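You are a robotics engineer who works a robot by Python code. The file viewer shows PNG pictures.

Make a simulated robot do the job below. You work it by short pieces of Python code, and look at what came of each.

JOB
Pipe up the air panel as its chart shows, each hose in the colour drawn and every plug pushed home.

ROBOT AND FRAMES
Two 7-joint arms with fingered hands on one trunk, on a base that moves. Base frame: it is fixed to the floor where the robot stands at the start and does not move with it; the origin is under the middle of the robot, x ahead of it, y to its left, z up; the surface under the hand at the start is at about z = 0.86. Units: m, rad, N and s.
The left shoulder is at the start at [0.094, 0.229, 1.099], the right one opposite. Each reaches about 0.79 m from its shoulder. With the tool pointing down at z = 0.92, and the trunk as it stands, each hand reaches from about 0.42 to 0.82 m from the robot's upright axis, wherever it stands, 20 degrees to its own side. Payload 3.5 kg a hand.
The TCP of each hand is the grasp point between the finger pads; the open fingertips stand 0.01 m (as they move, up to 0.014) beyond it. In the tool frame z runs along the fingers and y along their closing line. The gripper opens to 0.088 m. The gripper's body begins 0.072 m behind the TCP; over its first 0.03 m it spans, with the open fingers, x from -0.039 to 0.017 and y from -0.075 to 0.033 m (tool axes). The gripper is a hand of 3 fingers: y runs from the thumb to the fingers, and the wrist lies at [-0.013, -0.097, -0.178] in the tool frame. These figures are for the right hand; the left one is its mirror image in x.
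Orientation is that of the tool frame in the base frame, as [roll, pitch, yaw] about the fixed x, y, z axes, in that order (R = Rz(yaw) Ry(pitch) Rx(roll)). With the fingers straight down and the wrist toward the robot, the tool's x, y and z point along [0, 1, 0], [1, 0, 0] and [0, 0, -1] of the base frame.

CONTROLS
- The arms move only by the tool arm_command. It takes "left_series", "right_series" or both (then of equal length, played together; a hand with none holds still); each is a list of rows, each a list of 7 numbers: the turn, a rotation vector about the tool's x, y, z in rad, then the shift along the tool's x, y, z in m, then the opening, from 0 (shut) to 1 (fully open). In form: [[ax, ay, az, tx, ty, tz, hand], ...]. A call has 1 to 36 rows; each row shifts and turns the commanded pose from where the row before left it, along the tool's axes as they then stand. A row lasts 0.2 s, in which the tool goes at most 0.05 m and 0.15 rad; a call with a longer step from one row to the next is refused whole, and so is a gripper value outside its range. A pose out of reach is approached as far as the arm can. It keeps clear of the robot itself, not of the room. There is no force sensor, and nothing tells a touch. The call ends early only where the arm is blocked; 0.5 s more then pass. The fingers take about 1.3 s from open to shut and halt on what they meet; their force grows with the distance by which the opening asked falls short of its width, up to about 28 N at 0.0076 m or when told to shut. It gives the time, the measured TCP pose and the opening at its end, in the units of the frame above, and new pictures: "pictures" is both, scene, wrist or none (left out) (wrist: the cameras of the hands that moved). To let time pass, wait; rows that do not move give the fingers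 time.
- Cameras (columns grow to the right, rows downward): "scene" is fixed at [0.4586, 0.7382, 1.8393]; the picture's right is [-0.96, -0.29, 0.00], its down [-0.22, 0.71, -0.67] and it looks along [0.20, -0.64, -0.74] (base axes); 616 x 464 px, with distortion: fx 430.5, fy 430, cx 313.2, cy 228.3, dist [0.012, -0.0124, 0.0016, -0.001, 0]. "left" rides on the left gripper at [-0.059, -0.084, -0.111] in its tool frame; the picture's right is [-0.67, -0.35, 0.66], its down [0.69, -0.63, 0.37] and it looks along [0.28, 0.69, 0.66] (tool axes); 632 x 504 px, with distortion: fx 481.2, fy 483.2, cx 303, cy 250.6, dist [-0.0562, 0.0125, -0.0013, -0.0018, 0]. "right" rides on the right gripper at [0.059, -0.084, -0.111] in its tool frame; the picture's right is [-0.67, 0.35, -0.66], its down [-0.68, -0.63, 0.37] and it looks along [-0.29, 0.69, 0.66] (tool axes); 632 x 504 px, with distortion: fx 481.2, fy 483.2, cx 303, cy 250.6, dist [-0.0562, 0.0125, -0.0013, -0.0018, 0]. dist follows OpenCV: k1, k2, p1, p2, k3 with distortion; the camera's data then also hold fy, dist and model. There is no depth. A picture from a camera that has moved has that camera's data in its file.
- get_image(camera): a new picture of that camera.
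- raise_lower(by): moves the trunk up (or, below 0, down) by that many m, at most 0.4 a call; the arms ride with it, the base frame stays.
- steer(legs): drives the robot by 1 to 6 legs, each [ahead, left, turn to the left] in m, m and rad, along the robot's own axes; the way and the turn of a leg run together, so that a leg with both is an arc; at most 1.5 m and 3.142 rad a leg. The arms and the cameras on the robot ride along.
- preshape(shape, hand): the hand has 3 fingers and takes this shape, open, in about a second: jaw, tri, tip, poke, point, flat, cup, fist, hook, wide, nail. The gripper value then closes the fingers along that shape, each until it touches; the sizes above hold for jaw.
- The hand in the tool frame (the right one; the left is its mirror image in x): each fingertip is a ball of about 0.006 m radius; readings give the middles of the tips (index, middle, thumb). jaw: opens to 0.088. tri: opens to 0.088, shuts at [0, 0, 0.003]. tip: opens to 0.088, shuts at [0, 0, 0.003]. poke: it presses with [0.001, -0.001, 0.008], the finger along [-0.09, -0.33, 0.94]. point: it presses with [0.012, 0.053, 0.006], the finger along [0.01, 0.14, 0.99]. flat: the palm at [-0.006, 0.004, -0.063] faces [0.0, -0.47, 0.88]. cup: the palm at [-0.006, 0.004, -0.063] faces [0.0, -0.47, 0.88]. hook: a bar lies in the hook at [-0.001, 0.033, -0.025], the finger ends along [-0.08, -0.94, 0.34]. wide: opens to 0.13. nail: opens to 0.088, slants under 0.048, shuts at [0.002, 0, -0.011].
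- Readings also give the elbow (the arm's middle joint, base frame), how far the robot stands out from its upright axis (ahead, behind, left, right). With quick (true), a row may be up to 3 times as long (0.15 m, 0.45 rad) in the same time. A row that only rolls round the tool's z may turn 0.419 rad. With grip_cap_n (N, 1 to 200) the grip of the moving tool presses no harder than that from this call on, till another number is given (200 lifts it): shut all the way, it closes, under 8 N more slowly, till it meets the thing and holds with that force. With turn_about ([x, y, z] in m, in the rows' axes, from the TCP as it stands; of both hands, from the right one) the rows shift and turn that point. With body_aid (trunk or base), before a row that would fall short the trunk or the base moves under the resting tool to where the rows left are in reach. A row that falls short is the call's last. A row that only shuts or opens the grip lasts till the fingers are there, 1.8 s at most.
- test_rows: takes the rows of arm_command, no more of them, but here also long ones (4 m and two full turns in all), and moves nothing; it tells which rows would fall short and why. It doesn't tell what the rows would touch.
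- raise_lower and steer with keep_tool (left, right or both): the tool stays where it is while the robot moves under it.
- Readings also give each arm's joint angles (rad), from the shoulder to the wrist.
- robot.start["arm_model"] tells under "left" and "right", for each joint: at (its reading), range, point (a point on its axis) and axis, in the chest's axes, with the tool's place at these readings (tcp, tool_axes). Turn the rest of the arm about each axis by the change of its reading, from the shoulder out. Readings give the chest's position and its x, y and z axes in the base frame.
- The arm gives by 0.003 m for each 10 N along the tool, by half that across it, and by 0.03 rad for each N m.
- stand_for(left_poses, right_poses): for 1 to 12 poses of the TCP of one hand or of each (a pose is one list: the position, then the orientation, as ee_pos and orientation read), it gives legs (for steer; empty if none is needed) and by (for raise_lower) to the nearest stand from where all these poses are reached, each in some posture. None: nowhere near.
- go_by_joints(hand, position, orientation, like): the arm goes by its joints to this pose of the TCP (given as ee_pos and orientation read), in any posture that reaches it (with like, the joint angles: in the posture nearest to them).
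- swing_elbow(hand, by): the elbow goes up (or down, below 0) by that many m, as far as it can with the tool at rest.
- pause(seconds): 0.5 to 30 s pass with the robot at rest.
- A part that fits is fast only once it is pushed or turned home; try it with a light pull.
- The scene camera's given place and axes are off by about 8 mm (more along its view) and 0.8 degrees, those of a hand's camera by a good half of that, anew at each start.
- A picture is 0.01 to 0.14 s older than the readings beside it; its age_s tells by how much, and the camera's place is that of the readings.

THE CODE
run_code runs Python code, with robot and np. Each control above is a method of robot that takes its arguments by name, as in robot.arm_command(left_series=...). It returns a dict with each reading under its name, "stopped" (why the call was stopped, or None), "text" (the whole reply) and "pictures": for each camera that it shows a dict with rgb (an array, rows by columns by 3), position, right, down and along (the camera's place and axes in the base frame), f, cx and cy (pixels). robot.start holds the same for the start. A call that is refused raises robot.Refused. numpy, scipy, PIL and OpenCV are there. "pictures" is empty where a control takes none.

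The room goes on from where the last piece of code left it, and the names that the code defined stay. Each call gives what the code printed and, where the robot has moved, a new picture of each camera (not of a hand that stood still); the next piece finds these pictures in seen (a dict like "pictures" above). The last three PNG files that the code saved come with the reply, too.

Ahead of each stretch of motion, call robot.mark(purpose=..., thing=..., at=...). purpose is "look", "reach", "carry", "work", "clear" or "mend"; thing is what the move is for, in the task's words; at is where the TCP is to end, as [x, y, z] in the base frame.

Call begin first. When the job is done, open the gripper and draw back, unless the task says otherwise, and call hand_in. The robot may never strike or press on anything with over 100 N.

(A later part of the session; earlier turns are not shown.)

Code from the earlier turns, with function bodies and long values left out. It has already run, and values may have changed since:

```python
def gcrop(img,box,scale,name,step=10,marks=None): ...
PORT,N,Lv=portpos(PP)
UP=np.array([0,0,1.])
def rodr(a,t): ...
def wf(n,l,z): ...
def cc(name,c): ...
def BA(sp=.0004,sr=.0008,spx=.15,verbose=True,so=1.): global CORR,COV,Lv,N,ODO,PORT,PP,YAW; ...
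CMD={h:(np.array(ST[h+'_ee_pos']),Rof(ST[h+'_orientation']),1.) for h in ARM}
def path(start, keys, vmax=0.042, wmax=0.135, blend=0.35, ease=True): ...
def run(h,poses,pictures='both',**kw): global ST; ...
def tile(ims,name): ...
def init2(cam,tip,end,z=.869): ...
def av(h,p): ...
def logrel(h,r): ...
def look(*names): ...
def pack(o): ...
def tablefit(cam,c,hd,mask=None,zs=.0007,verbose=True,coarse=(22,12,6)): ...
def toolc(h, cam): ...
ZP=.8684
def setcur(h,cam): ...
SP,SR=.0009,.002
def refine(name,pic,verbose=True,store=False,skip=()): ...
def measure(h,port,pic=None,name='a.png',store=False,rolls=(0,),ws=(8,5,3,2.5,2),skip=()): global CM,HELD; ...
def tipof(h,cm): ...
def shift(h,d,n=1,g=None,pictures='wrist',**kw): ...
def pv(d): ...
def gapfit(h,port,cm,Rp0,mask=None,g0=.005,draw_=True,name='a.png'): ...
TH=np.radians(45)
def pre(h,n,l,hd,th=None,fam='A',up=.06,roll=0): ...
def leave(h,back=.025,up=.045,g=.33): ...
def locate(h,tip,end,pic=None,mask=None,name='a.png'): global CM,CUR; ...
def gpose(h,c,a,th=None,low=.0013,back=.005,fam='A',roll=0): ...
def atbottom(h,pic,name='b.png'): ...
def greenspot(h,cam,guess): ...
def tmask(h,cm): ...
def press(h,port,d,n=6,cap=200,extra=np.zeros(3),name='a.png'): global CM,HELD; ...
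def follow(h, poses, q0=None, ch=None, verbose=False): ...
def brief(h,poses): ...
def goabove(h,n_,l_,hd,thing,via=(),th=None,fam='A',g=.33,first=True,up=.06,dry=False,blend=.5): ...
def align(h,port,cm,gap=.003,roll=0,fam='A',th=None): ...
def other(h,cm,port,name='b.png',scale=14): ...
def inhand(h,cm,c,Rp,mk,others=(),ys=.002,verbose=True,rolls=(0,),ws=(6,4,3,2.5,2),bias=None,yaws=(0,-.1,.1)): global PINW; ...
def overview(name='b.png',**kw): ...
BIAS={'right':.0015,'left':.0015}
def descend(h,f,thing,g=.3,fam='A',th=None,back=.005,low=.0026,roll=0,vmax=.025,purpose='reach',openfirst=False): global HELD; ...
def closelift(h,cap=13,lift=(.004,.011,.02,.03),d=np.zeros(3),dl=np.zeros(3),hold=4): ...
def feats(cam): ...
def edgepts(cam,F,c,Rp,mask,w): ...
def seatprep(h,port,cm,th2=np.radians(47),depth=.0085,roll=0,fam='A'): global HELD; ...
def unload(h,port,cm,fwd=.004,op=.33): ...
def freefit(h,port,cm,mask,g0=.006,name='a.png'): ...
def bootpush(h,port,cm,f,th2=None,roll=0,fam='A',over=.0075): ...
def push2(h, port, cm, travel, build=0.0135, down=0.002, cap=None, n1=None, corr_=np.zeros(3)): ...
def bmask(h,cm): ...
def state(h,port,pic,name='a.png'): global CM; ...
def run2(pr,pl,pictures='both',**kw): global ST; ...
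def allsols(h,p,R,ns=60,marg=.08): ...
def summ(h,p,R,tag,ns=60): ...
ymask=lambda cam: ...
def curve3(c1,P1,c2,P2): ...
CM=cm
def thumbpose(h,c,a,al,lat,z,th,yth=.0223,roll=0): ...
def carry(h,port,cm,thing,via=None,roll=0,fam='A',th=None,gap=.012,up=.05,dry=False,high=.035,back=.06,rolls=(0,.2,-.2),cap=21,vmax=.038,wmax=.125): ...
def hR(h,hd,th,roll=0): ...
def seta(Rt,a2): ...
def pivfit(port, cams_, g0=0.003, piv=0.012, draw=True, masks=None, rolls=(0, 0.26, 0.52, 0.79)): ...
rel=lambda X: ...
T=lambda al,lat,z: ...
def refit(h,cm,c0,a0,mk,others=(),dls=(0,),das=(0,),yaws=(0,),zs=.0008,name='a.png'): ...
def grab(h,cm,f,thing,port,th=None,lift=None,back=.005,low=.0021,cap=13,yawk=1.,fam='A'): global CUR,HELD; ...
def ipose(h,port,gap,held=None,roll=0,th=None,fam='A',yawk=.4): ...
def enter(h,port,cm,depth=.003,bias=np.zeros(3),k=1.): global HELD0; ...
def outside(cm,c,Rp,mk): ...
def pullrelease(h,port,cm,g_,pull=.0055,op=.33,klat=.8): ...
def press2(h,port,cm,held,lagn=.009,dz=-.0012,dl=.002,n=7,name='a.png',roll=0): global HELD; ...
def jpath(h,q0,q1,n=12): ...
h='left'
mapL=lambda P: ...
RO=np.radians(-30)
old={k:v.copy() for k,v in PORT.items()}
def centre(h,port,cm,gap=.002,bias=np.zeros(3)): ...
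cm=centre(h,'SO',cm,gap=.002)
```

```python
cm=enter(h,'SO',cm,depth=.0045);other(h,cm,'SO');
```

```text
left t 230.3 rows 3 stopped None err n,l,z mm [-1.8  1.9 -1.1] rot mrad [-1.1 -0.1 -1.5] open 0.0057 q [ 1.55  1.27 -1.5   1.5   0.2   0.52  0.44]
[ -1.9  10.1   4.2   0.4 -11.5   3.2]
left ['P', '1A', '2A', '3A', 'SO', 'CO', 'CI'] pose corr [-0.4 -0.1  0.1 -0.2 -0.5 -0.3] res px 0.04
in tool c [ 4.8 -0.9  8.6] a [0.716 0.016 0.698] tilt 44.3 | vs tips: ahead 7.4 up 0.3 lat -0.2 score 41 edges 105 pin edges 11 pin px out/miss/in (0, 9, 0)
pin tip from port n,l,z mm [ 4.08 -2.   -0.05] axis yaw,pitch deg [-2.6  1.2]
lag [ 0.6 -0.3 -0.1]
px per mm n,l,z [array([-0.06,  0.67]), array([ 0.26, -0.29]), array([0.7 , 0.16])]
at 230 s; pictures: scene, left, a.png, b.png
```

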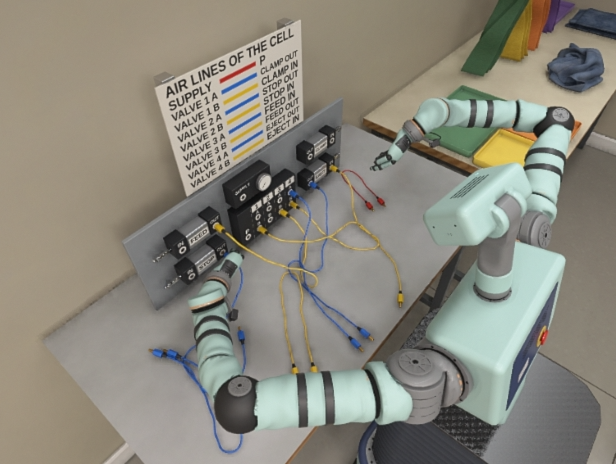

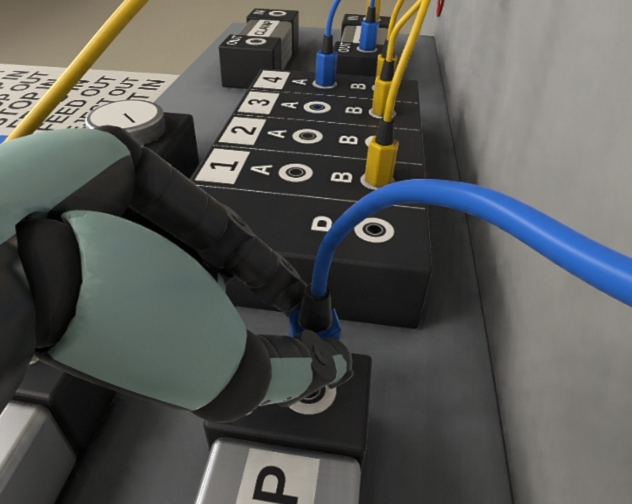

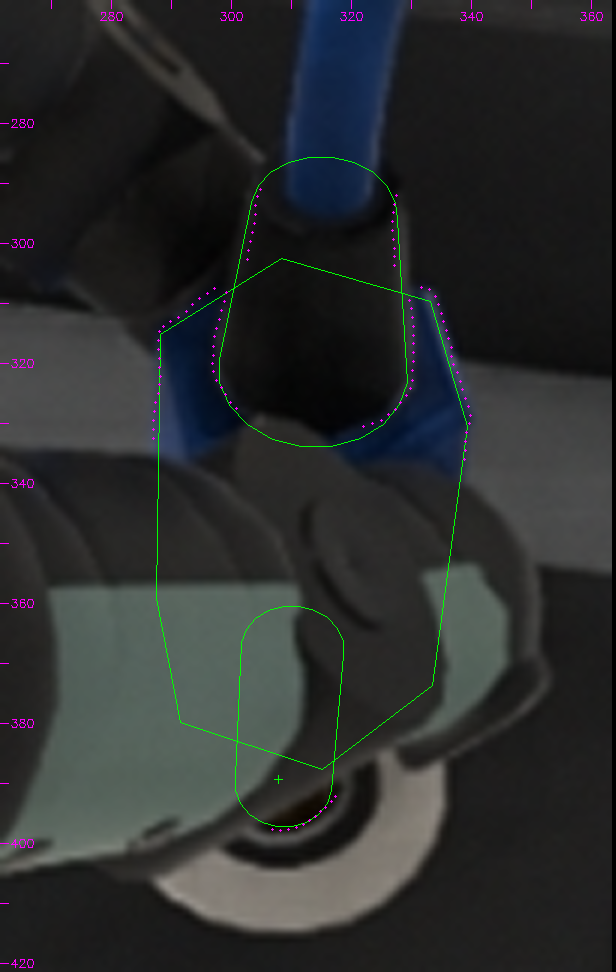

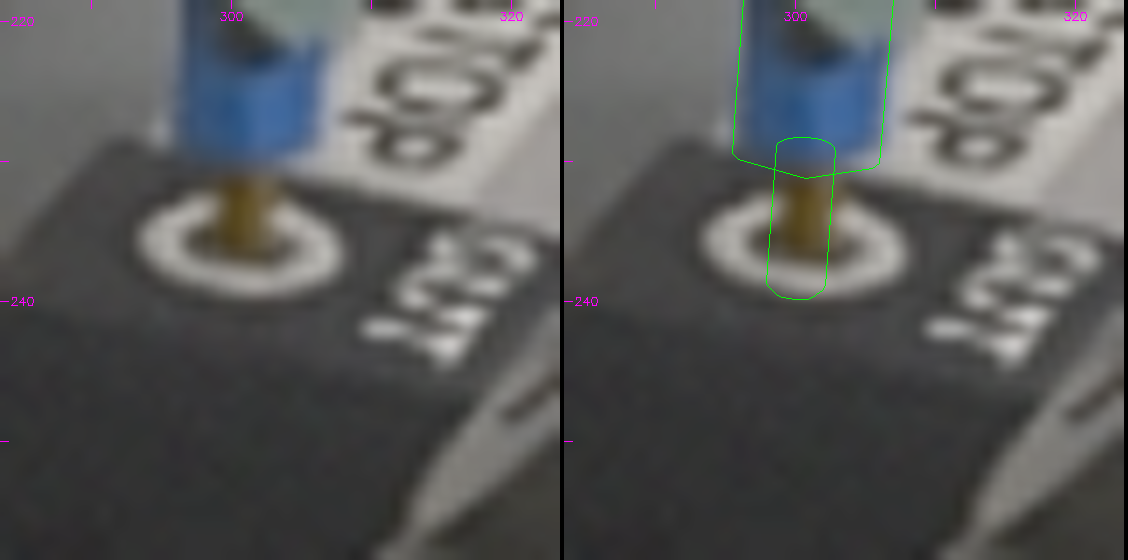

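```python
cm,g=press2(h,'SO',cm,(np.array([.0046,-.0019,.0078]),HELD0[1]),lagn=.010,dl=.002,roll=RO);HELD=(PORT['SO']*0+toolc(h,cm)[1].T@(g[1][0]-toolc(h,cm)[0]),toolc(h,cm)[1].T@g[1][1]);other(h,cm,'SO');
```

```text
to go 10.7 lat [-0.  -0.3  0.7]
left t 232.2 rows 7 stopped None err n,l,z mm [-6.5  0.9  2.2] rot mrad [-2.1 -5.7  0.4] open 0.0039 q [ 1.57  1.21 -1.53  1.4   0.16  0.58  0.46]
[ -0.6   9.2   4.   -2.4 -11.2   1.8]
left ['P', '1A', '2A', '3A', 'CO'] pose corr [ 0.8  0.4 -0.8  0.4  0.7 -0.1] res px 0.08
lag [ 6.1 -0.  -2.3] tips from face [-15.1  -0.3   1.1]
gap mm -0.0 score 51 [-12.   0.  -0.]
SO gap mm 0.6 score 54 centre [-12.6   0.4  -0.1] yaw,pitch [-1.3  0.2]
px per mm n,l,z [array([-0.06,  0.67]), array([ 0.26, -0.29]), array([0.7 , 0.17])]
at 232 s; pictures: scene, left, a.png, b.png
```

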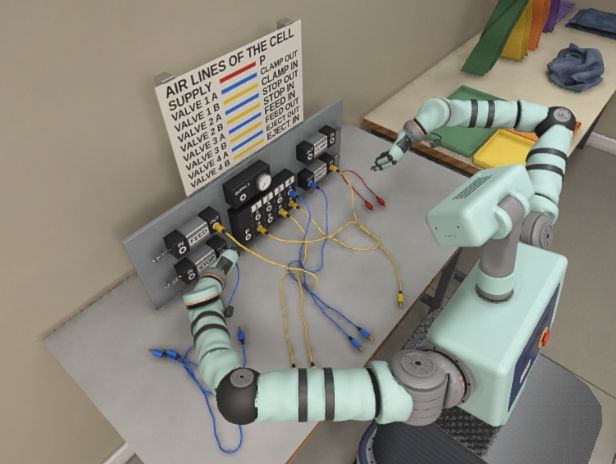

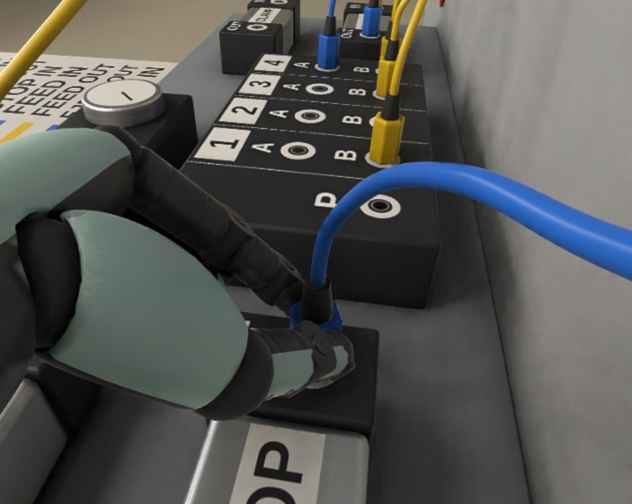

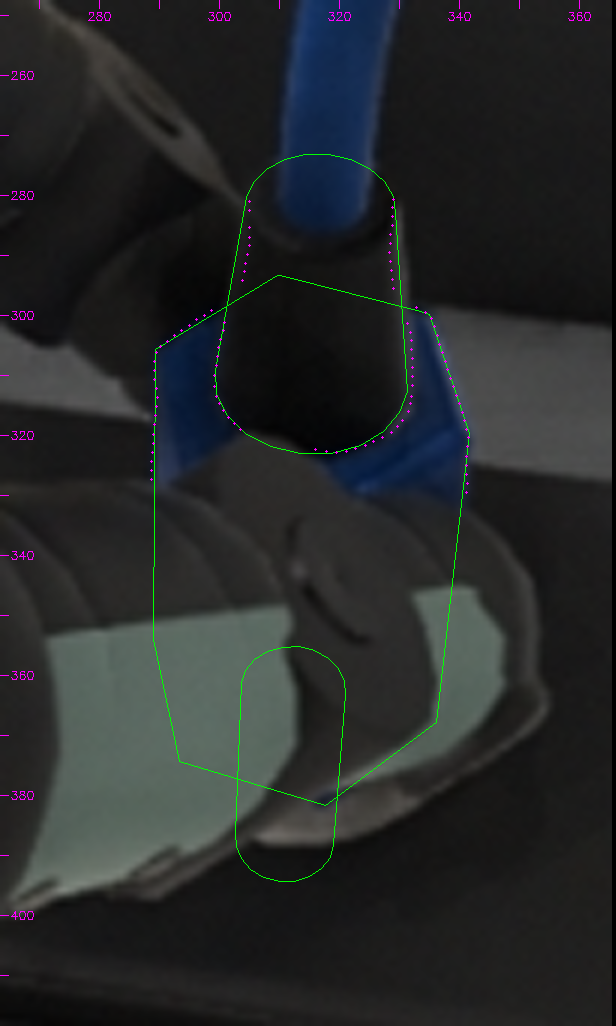

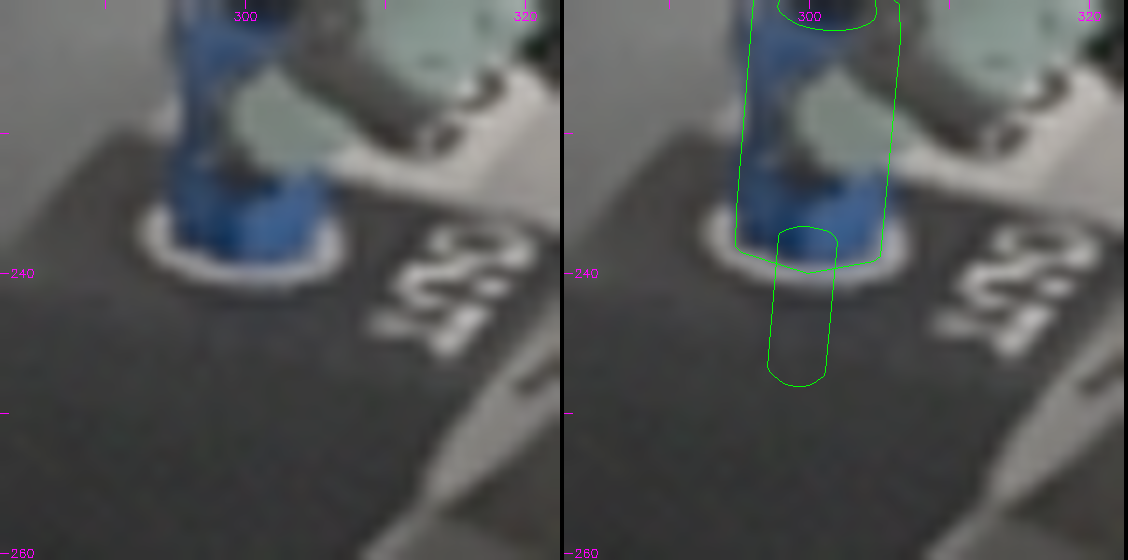

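```python
cm,g=press(h,'SO',.002,n=1,name=None)
if g[0]<.0013: cm,g=pullrelease(h,'SO',cm,g)
V=look('scene');cs=cc('scene',V['scene']);gcrop(V['scene']['rgb'],(120,220,400,464),3.5,'b.png');
```

```text
left t 232.6 rows 1 stopped None err n,l,z mm [-8.1  1.   2.4] rot mrad [-3.3 -6.7  1.6] open 0.0039 q [ 1.57  1.21 -1.53  1.39  0.16  0.59  0.46]
[-0.6  9.2  4.  -3.3 -9.3  2.2]
left ['P', '1A', '2A', '3A', 'CO'] pose corr [-0.4 -0.   0.1  0.3  1.8  1.5] res px 0.05
lag [ 7.7 -0.  -2.4] tips from face [-14.7  -0.3   1.3]
gap mm 0.1 score 53 [-12.1   0.   -0.1]
left t 233.6 rows 3 stopped None err n,l,z mm [ 2.8 -0.5 -0.2] rot mrad [ 1.4  2.7 -2. ] open 0.004 q [ 1.56  1.24 -1.51  1.44  0.18  0.55  0.45]
[-0.7  9.9  4.2 -0.5 -9.8  1.8]
pull lag [-2.4  0.1  0.4]
gap mm -0.2 score 37 [-11.8   0.   -0.1]
left t 234.9 rows 1 stopped None err n,l,z mm [-0.6  0.9  0.1] rot mrad [ 1.4  2.7 -2. ] open 0.0288 q [ 1.56  1.24 -1.51  1.45  0.18  0.55  0.45]
[  0.5  21.    2.9   0.4 -21.4   2.8]
gap mm -0.3 score 62 [-11.7   0.   -0.2]
at 235 s; pictures: scene, left, a.png, b.png
```

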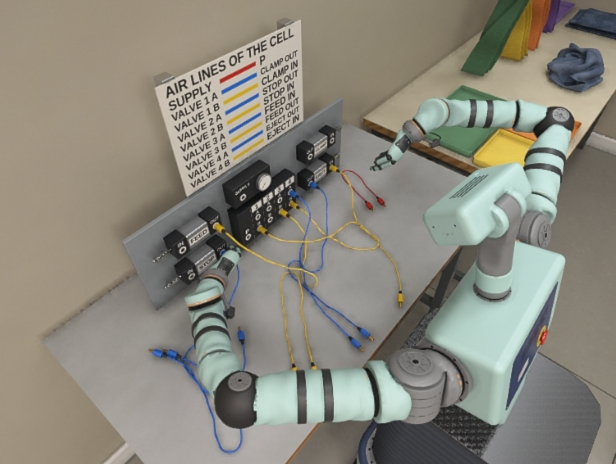

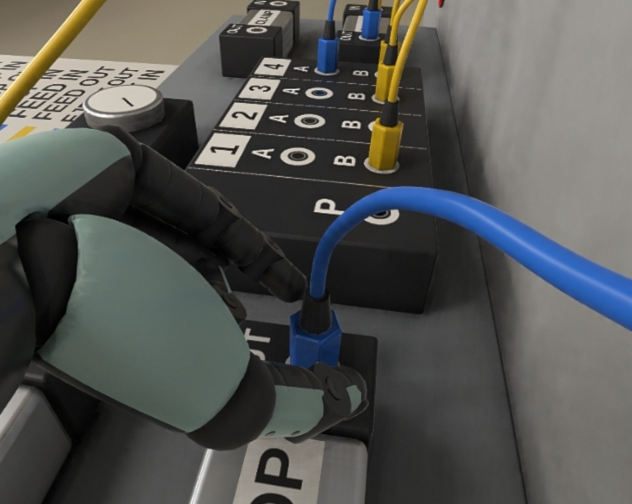

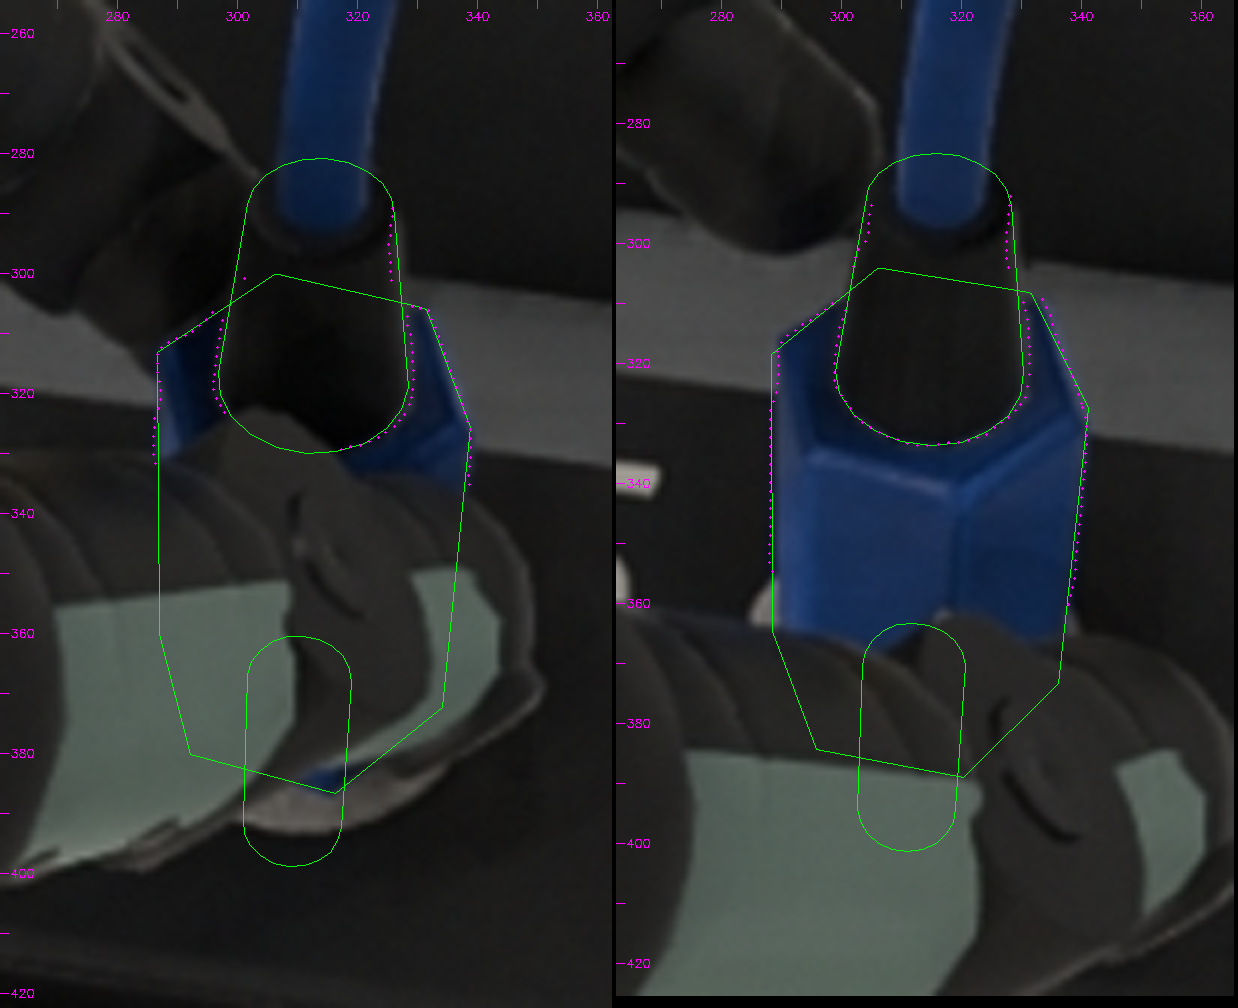

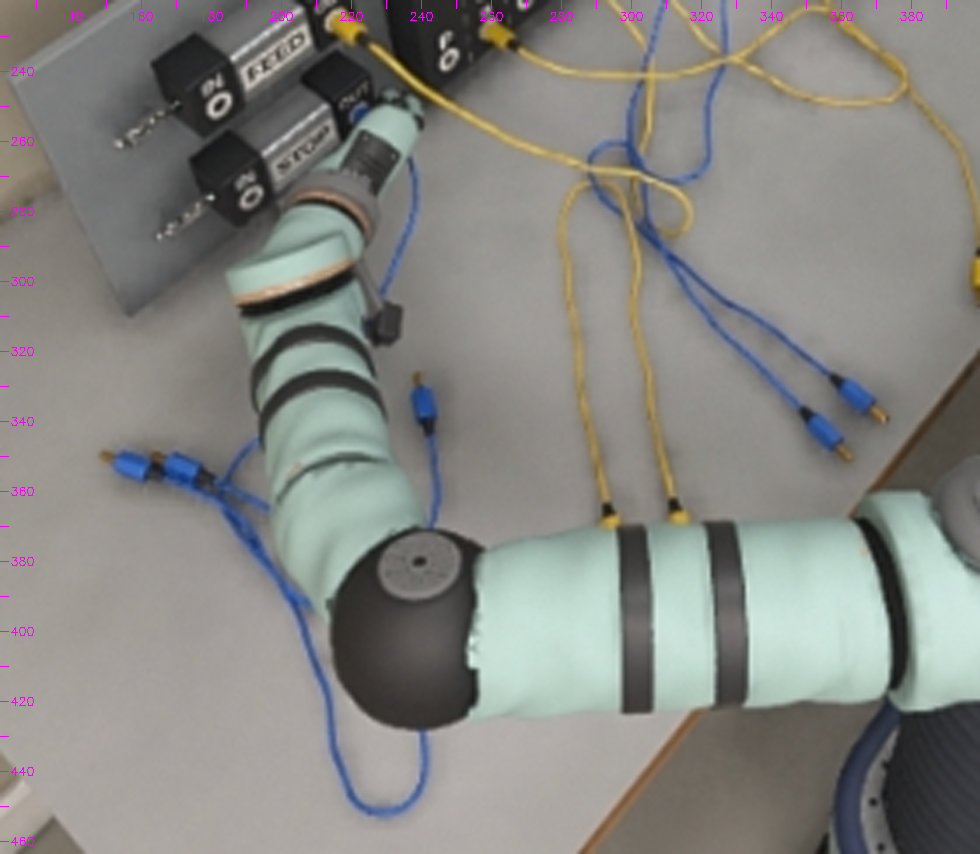

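```python
COLOR='yellow';p,R,_=CMD[h];u=rodr(N,RO)@UP
for th in (45,40,35):
    pp,Rp_=pre(h,-.351,.284,144,np.radians(th),up=.06)
    keys=[(p-.025*N+.04*u,R,.33),(wf(-.17,.27,1.02),hR(h,-55,th),.33),(wf(-.27,.27,1.02),hR(h,-135,th),.33),(pp+.02*UP,Rp_,.33),(pp,Rp_,.33)]
    ps=path(CMD[h],keys+[(pp-.06*UP,Rp_,.33)],blend=.5,vmax=.06,wmax=.2);print(th,len(ps),brief(h,ps))
    o=follow(h,ps);print([int(k[1]) for k in o],np.round(o[-1][0],2))
```

```text
45 23 every row is in reach
[1, 1, 1, 1, 1, 1, 1, 1, 1, 1, 1, 1, 1, 1, 1, 1, 1, 1, 1, 1, 1, 1, 1] [ 2.24  0.86 -2.25  2.2  -2.12  2.08 -1.67]
40 23 every row is in reach
[1, 1, 1, 1, 1, 1, 1, 1, 1, 1, 1, 1, 1, 1, 1, 1, 1, 1, 1, 1, 1, 1, 1] [ 2.24  0.92 -2.23  2.25 -2.16  2.06 -1.6 ]
35 23 every row is in reach
[1, 1, 1, 1, 1, 1, 1, 1, 1, 1, 1, 1, 1, 1, 1, 1, 1, 1, 1, 1, 1, 1, 1] [ 2.23  0.98 -2.2   2.31 -2.21  2.04 -1.53]
at 235 s; pictures: scene
```

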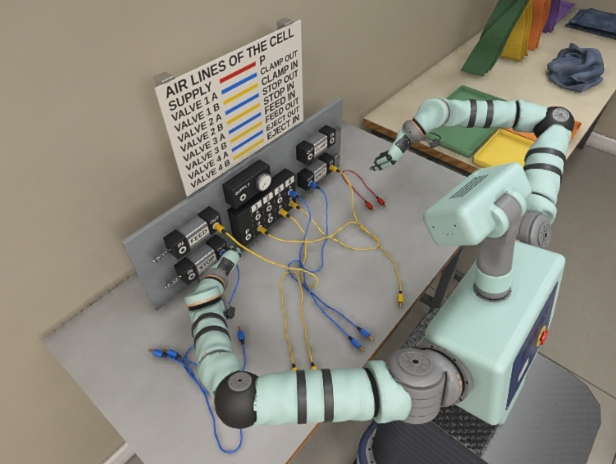

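```python
th=45;pp,Rp_=pre(h,-.351,.284,144,TH,up=.06)
keys=[(p-.025*N+.04*u,R,.33),(wf(-.17,.27,1.02),hR(h,-55,th),.33),(wf(-.27,.27,1.02),hR(h,-135,th),.33),(pp+.02*UP,Rp_,.33),(pp,Rp_,.33)]
ps=path(CMD[h],keys,blend=.5,wmax=.145)
robot.mark(purpose='reach',thing='yellow hose plug',at=list(pp-.06*UP))
r=run(h,ps[:2],pictures='wrist');logrel(h,r);cm0=refine(h,r['pictures'][h],verbose=False,store=True)
ims=[]
for k,col in (('SO','blue'),('1B','yellow'),('4A','blue')):
    COLOR=col;g=pivfit(k,[cm0]);ims+=g[2]
tile(ims,'b.png');COLOR='yellow'
r=run(h,ps[2:],pictures='wrist');logrel(h,r)
V=look('scene');gcrop(V['scene']['rgb'],(130,300,290,464),6,'c.png');
```

```text
left t 235.8 rows 2 stopped None err n,l,z mm [-1.4  0.3 -0.1] rot mrad [-0.3  0.9 -3.8] open 0.0289 q [ 1.64  1.39 -1.56  1.56  0.09  0.62  0.51]
SO gap mm 0.5 score 81 centre [-12.5   0.5  -0. ] yaw,pitch [-1.   0.1]
1B gap mm 0.4 score 61 centre [-12.4  -0.1  -0.3] yaw,pitch [0.2 0.7]
4A gap mm 0.9 score 46 centre [-12.9   0.   -0. ] yaw,pitch [-0.   0.2]
left t 241.9 rows 28 stopped None err n,l,z mm [ 0.1 -1.4 -2.4] rot mrad [ 0.5  0.6 -4.1] open 0.0288 q [ 2.39  0.95 -2.22  2.24 -2.11  2.22 -1.83]
at 242 s; pictures: scene, left, b.png, c.png
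```

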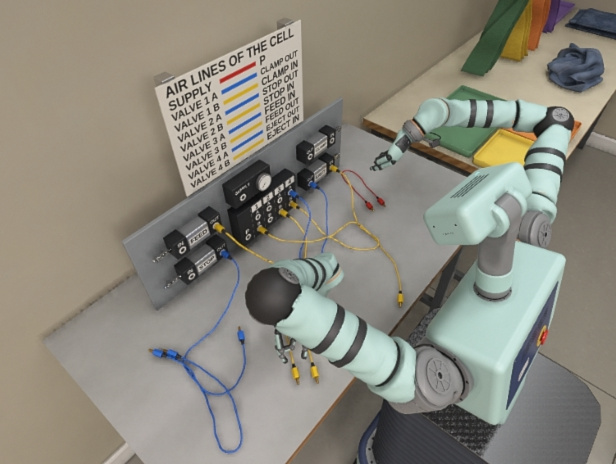

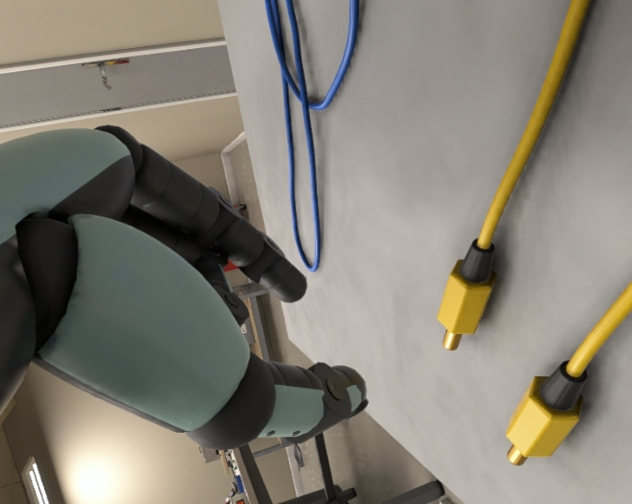

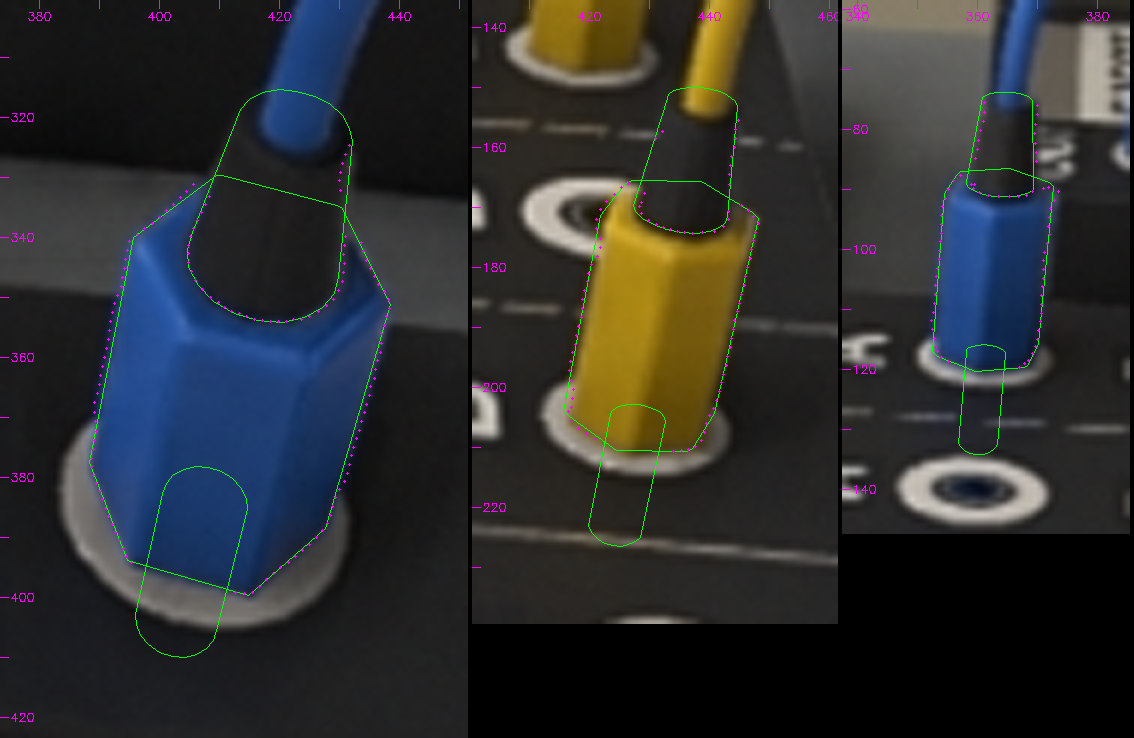

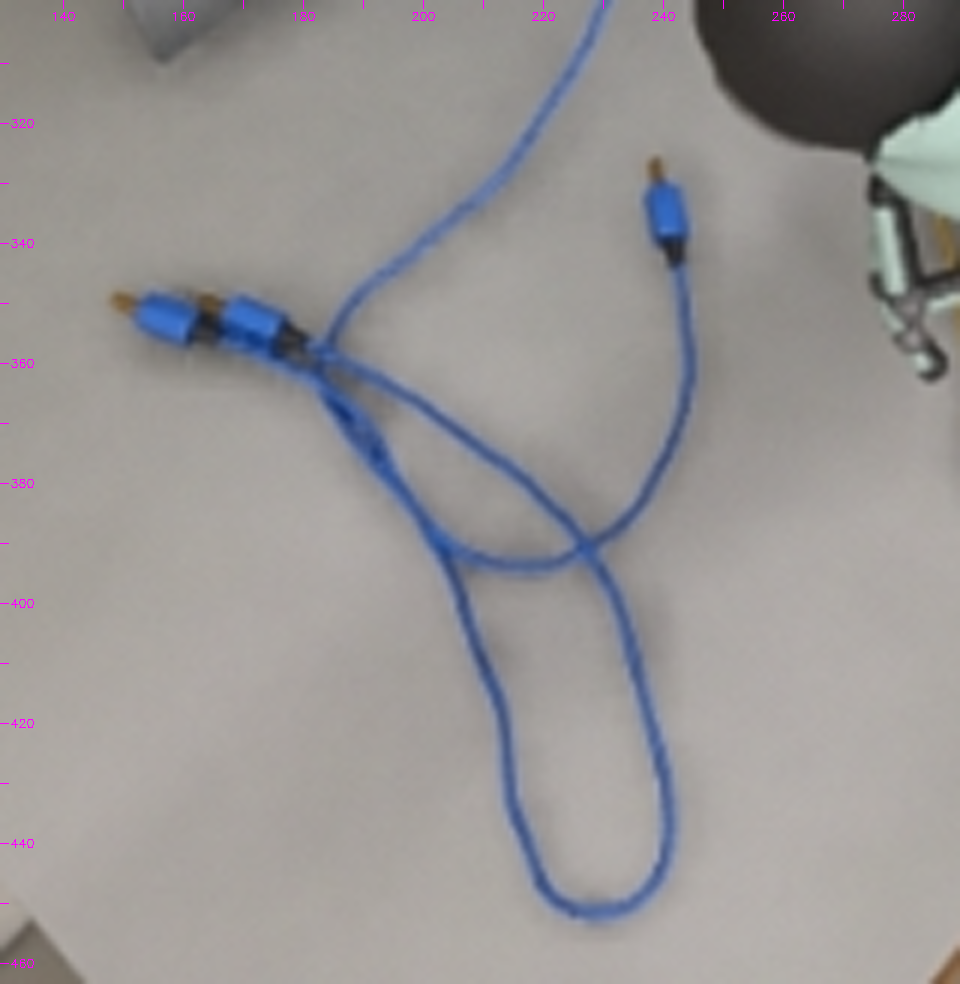

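```python
cm,f=locate(h,(451,343),(484,245),r['pictures'][h])
q=init2(cm,(516,459),(574,371),ZP);f4b=tablefit(cm,q[:2],q[2],zs=.003,coarse=(10,6))
if f[2]['n']>150 and abs(f[0][2]-ZP)<.002: cm,fb=descend(h,f,'yellow hose plug',g=.31,back=.0055)
```

```text
left no ports
plug n,l,z [-0.3511  0.2846  0.8681] heading 144.6 pitch -0.3 edges 202 rms 0.29
plug n,l,z [-0.3836  0.2551  0.8674] heading 144.6 pitch -0.3 edges 226 rms 0.33
left t 243.1 rows 4 stopped None err n,l,z mm [-2.2 -0.8  1.5] rot mrad [ 6.6 -1.4  3. ] open 0.0273 q [ 2.21  0.89 -2.22  2.21 -2.15  2.13 -1.68]
[[0.0001, 0.02, 0.0031], [0.0069, -0.0031, -0.0404], [0.0, -0.02, 0.0028]] [0.6282, 0.3259, 0.8693]
edges [133] rms [0.3]
plug vs tips: ahead 5.4 left 0.1 up 0.6 yaw -0.3 plug z 0.8673486658589833
at 243 s; pictures: scene, left, a.png, b.png
```

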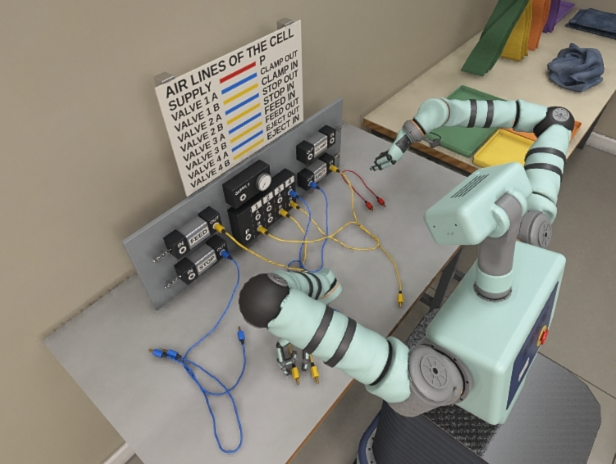

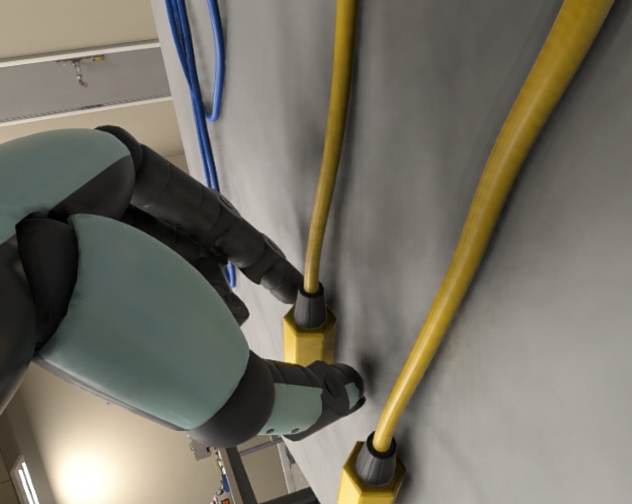

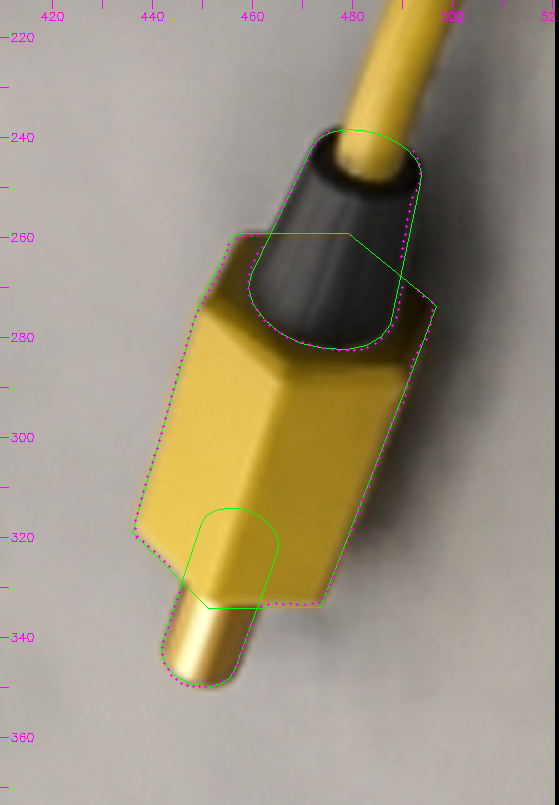

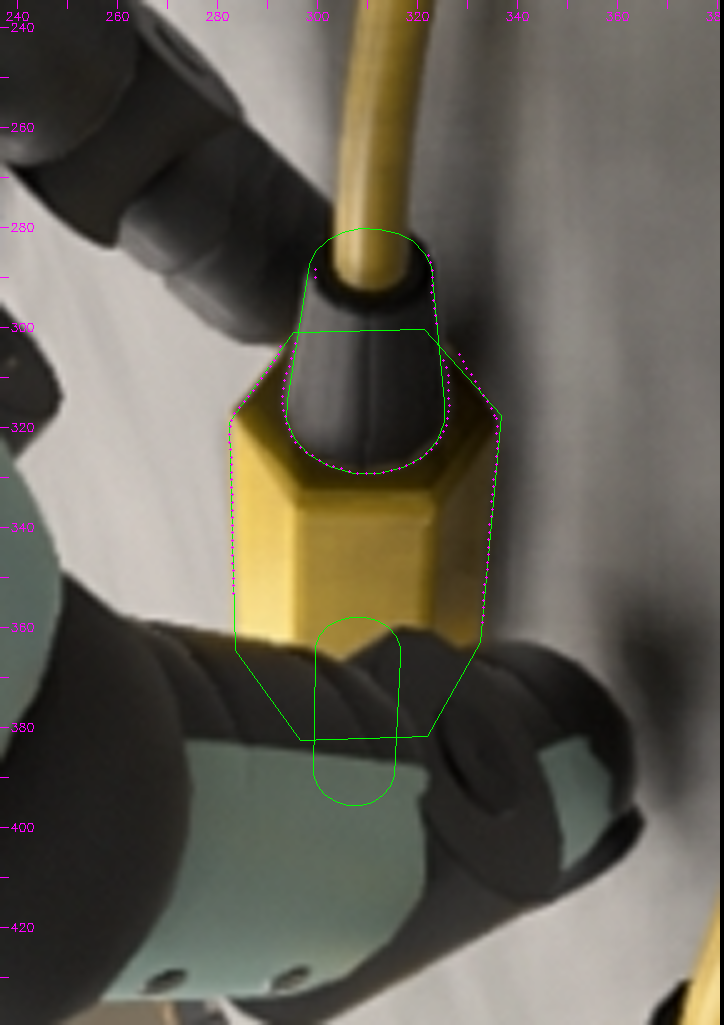

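```python
robot.mark(purpose='carry',thing='yellow hose plug to STOP IN',at=list(PORT['SI']-.04*N))
r=closelift(h,cap=13,d=-.0003*UP)
cm,_=measure(h,None,r['pictures'][h],rolls=(0,.26,.52,.79))
```

```text
left t 246.0 rows 9 stopped None err n,l,z mm [-2.6 -0.   0.5] rot mrad [ 6.6 -1.4  3. ] open 0.0107 q [ 2.3   0.93 -2.22  2.23 -2.12  2.16 -1.75]
[[-0.001, 0.011, 0.003], [0.0065, -0.0017, -0.0497], [0.0005, -0.0108, 0.0019]]
left no ports
in tool c [5.4 0.5 8.4] a [0.704 0.054 0.708] tilt 45.1 | vs tips: ahead 8.2 up -0.1 lat 0.4 score 45 edges 89 pin edges 0 pin px out/miss/in (0, 0, 0)
at 246 s; pictures: scene, left, a.png
```

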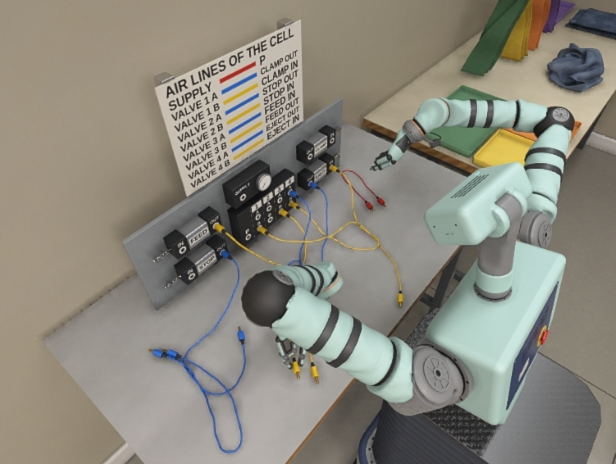

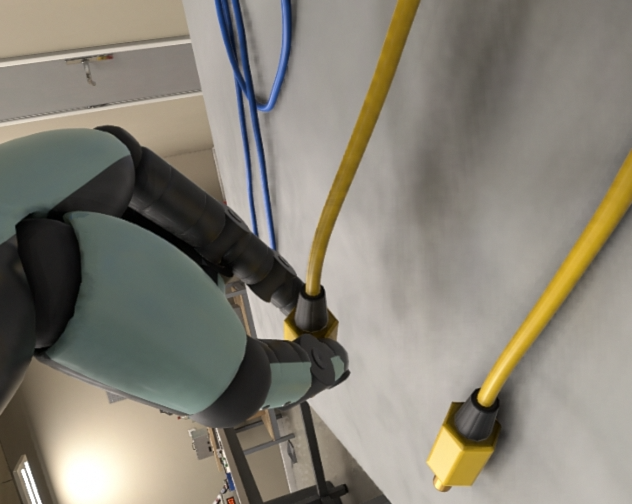

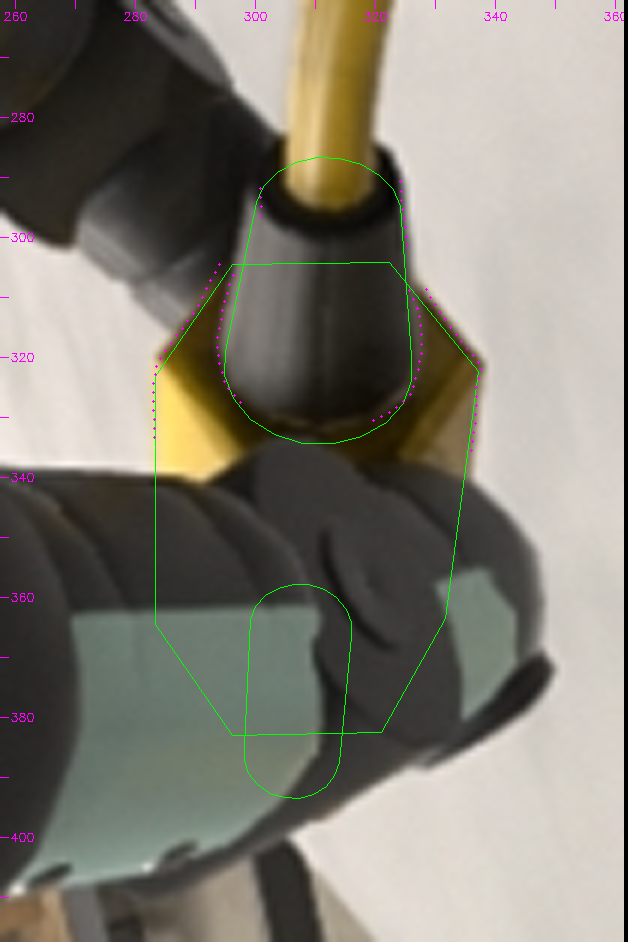

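```python
HELD=(np.array([.0043,-.001,.0068]),seta(HELD[1],[.707,0,.707]))
cm=carry(h,'SI',cm,'yellow hose plug to STOP IN',via=[(wf(-.335,.29,.98),hR(h,160,45),0),(wf(-.29,.32,1.03),hR(h,-130,45),0),(wf(-.19,.33,1.03),hR(h,-50,45),0)],back=.05,high=.03,vmax=.035,wmax=.14)
if cm is not None: other(h,cm,'SI')
```

```text
30 left hand would fall short: row 7, 8 (row 7: joint 3, 6 at its end (1 is at the shoulder); short by 0.009 m and 0.122 rad; another posture of the arm reaches the last pose; with body_aid the robot looks for a place from which the rows are in reach)
at 246 s; pictures: scene
```

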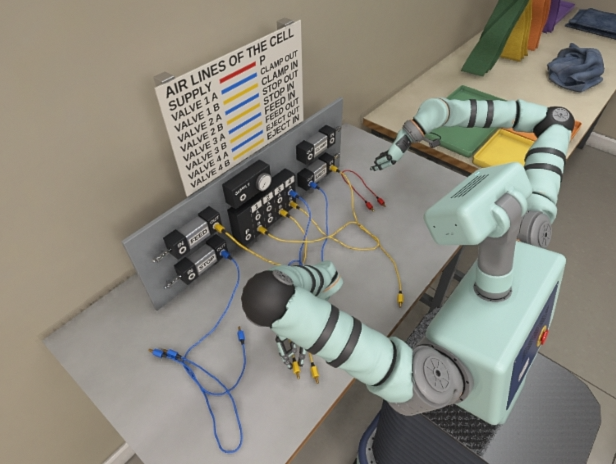

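```python
for via in ([(wf(-.345,.285,.96),hR(h,155,45),0),(wf(-.30,.29,1.0),hR(h,-135,45),0),(wf(-.19,.30,1.01),hR(h,-52,45),0)],
            [(wf(-.345,.285,.96),hR(h,155,45),0),(wf(-.31,.30,1.0),hR(h,-135,40),0),(wf(-.2,.31,1.01),hR(h,-52,42),0)]):
    carry(h,'SI',cm,'x',via=via,back=.05,high=.025,vmax=.035,wmax=.14,dry=True)
    pi_,Ri=ipose(h,'SI',.012);o=follow(h,path(CMD[h],via+[(pi_,Ri,0)],blend=.5));print(np.round([k[0][5] for k in o],2))
```

```text
Traceback (most recent call last):
  File "code118", line 2, in carry
    setcur(h,cm);st=CMD[h];pi_,Ri=ipose(h,port,gap,roll=roll,fam=fam,th=th)
    ~~~~~~^^^^^^
  File "code29", line 7, in setcur
    p,R=toolc(h,cam);CMD[h]=(p,R,CMD[h][2])
        ~~~~~^^^^^^^
  File "code28", line 29, in toolc
    t,Rr=relcam(h);d=CORR[h];Rn=camR(cam)@cv2.Rodrigues(d[3:])[0].T;pn=cam['position']-Rn@d[:3];R=Rn@Rr.T;return pn-R@t,R
                                ~~~~^^^^^
  File "code2", line 8, in camR
    R=np.array([c['right'],c['down'],c['along']]).T
                ~^^^^^^^^^
TypeError: 'NoneType' object is not subscriptable
at 246 s; pictures: none, as the robot has not moved
```

```python
cm=CM
VIAS=([(wf(-.345,.285,.96),hR(h,155,45),0),(wf(-.30,.29,1.0),hR(h,-135,45),0),(wf(-.19,.30,1.01),hR(h,-52,45),0)],
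            [(wf(-.345,.285,.96),hR(h,155,45),0),(wf(-.31,.30,1.0),hR(h,-135,40),0),(wf(-.2,.31,1.01),hR(h,-52,42),0)])
for via in VIAS:
    carry(h,'SI',cm,'x',via=via,back=.05,high=.025,vmax=.035,wmax=.14,dry=True)
    pi_,Ri=ipose(h,'SI',.012);o=follow(h,path(CMD[h],via+[(pi_,Ri,0)],blend=.5));print(np.round([k[0][5] for k in o],2))
```

```text
30 every row is in reach
[2.18 2.28 2.37 2.38 2.46 2.47 2.56 2.57 2.65 2.67 2.74 2.74 2.74 2.72 2.68 2.58 2.47 2.34 2.2  2.05 1.9  1.74 1.58 1.41 1.25 1.09 0.94 0.79 0.73]
30 every row is in reach
[2.18 2.27 2.36 2.37 2.45 2.46 2.53 2.54 2.61 2.63 2.68 2.68 2.69 2.68 2.66 2.61 2.53 2.42 2.31 2.18 2.04 1.9  1.74 1.58 1.42 1.26 1.1  0.94 0.8
 0.74]
at 246 s; pictures: scene
```

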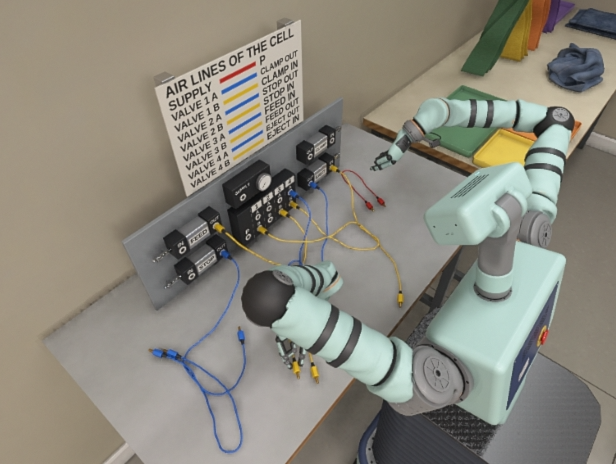

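```python
c2=carry(h,'SI',cm,'yellow hose plug to STOP IN',via=VIAS[1],back=.05,high=.025,vmax=.035,wmax=.14)
if c2 is not None: cm=c2;other(h,cm,'SI')
```

```text
30 every row is in reach
left t 253.0 rows 30 stopped None err n,l,z mm [-0.7 -1.8  0.4] rot mrad [-0.9  1.6  8.5] open 0.0103 q [ 2.01  1.4  -2.04  1.56 -0.34  0.49  0.81]
[[-0.001, 0.011, 0.003], [0.0065, -0.0017, -0.0497], [-0.0006, -0.0115, 0.0025]]
left ['P', '1A', '2A', '2B', '3A', 'SI'] pose corr [-0.4 -0.5 -0.3  1.4 -1.4 -0.5] res px 0.09
in tool c [ 4.8 -0.2  7.8] a [ 0.793 -0.036  0.608] tilt 37.4 | vs tips: ahead 7.6 up -0.6 lat 0.0 score 50 edges 109 pin edges 9 pin px out/miss/in (0, 41, 13)
pin tip from port n,l,z mm [-11.5   -2.28   3.65] axis yaw,pitch deg [1.6 7.5]
px per mm n,l,z [array([-0.06,  0.61]), array([ 0.2 , -0.23]), array([0.63, 0.13])]
at 253 s; pictures: scene, left, a.png, b.png
```

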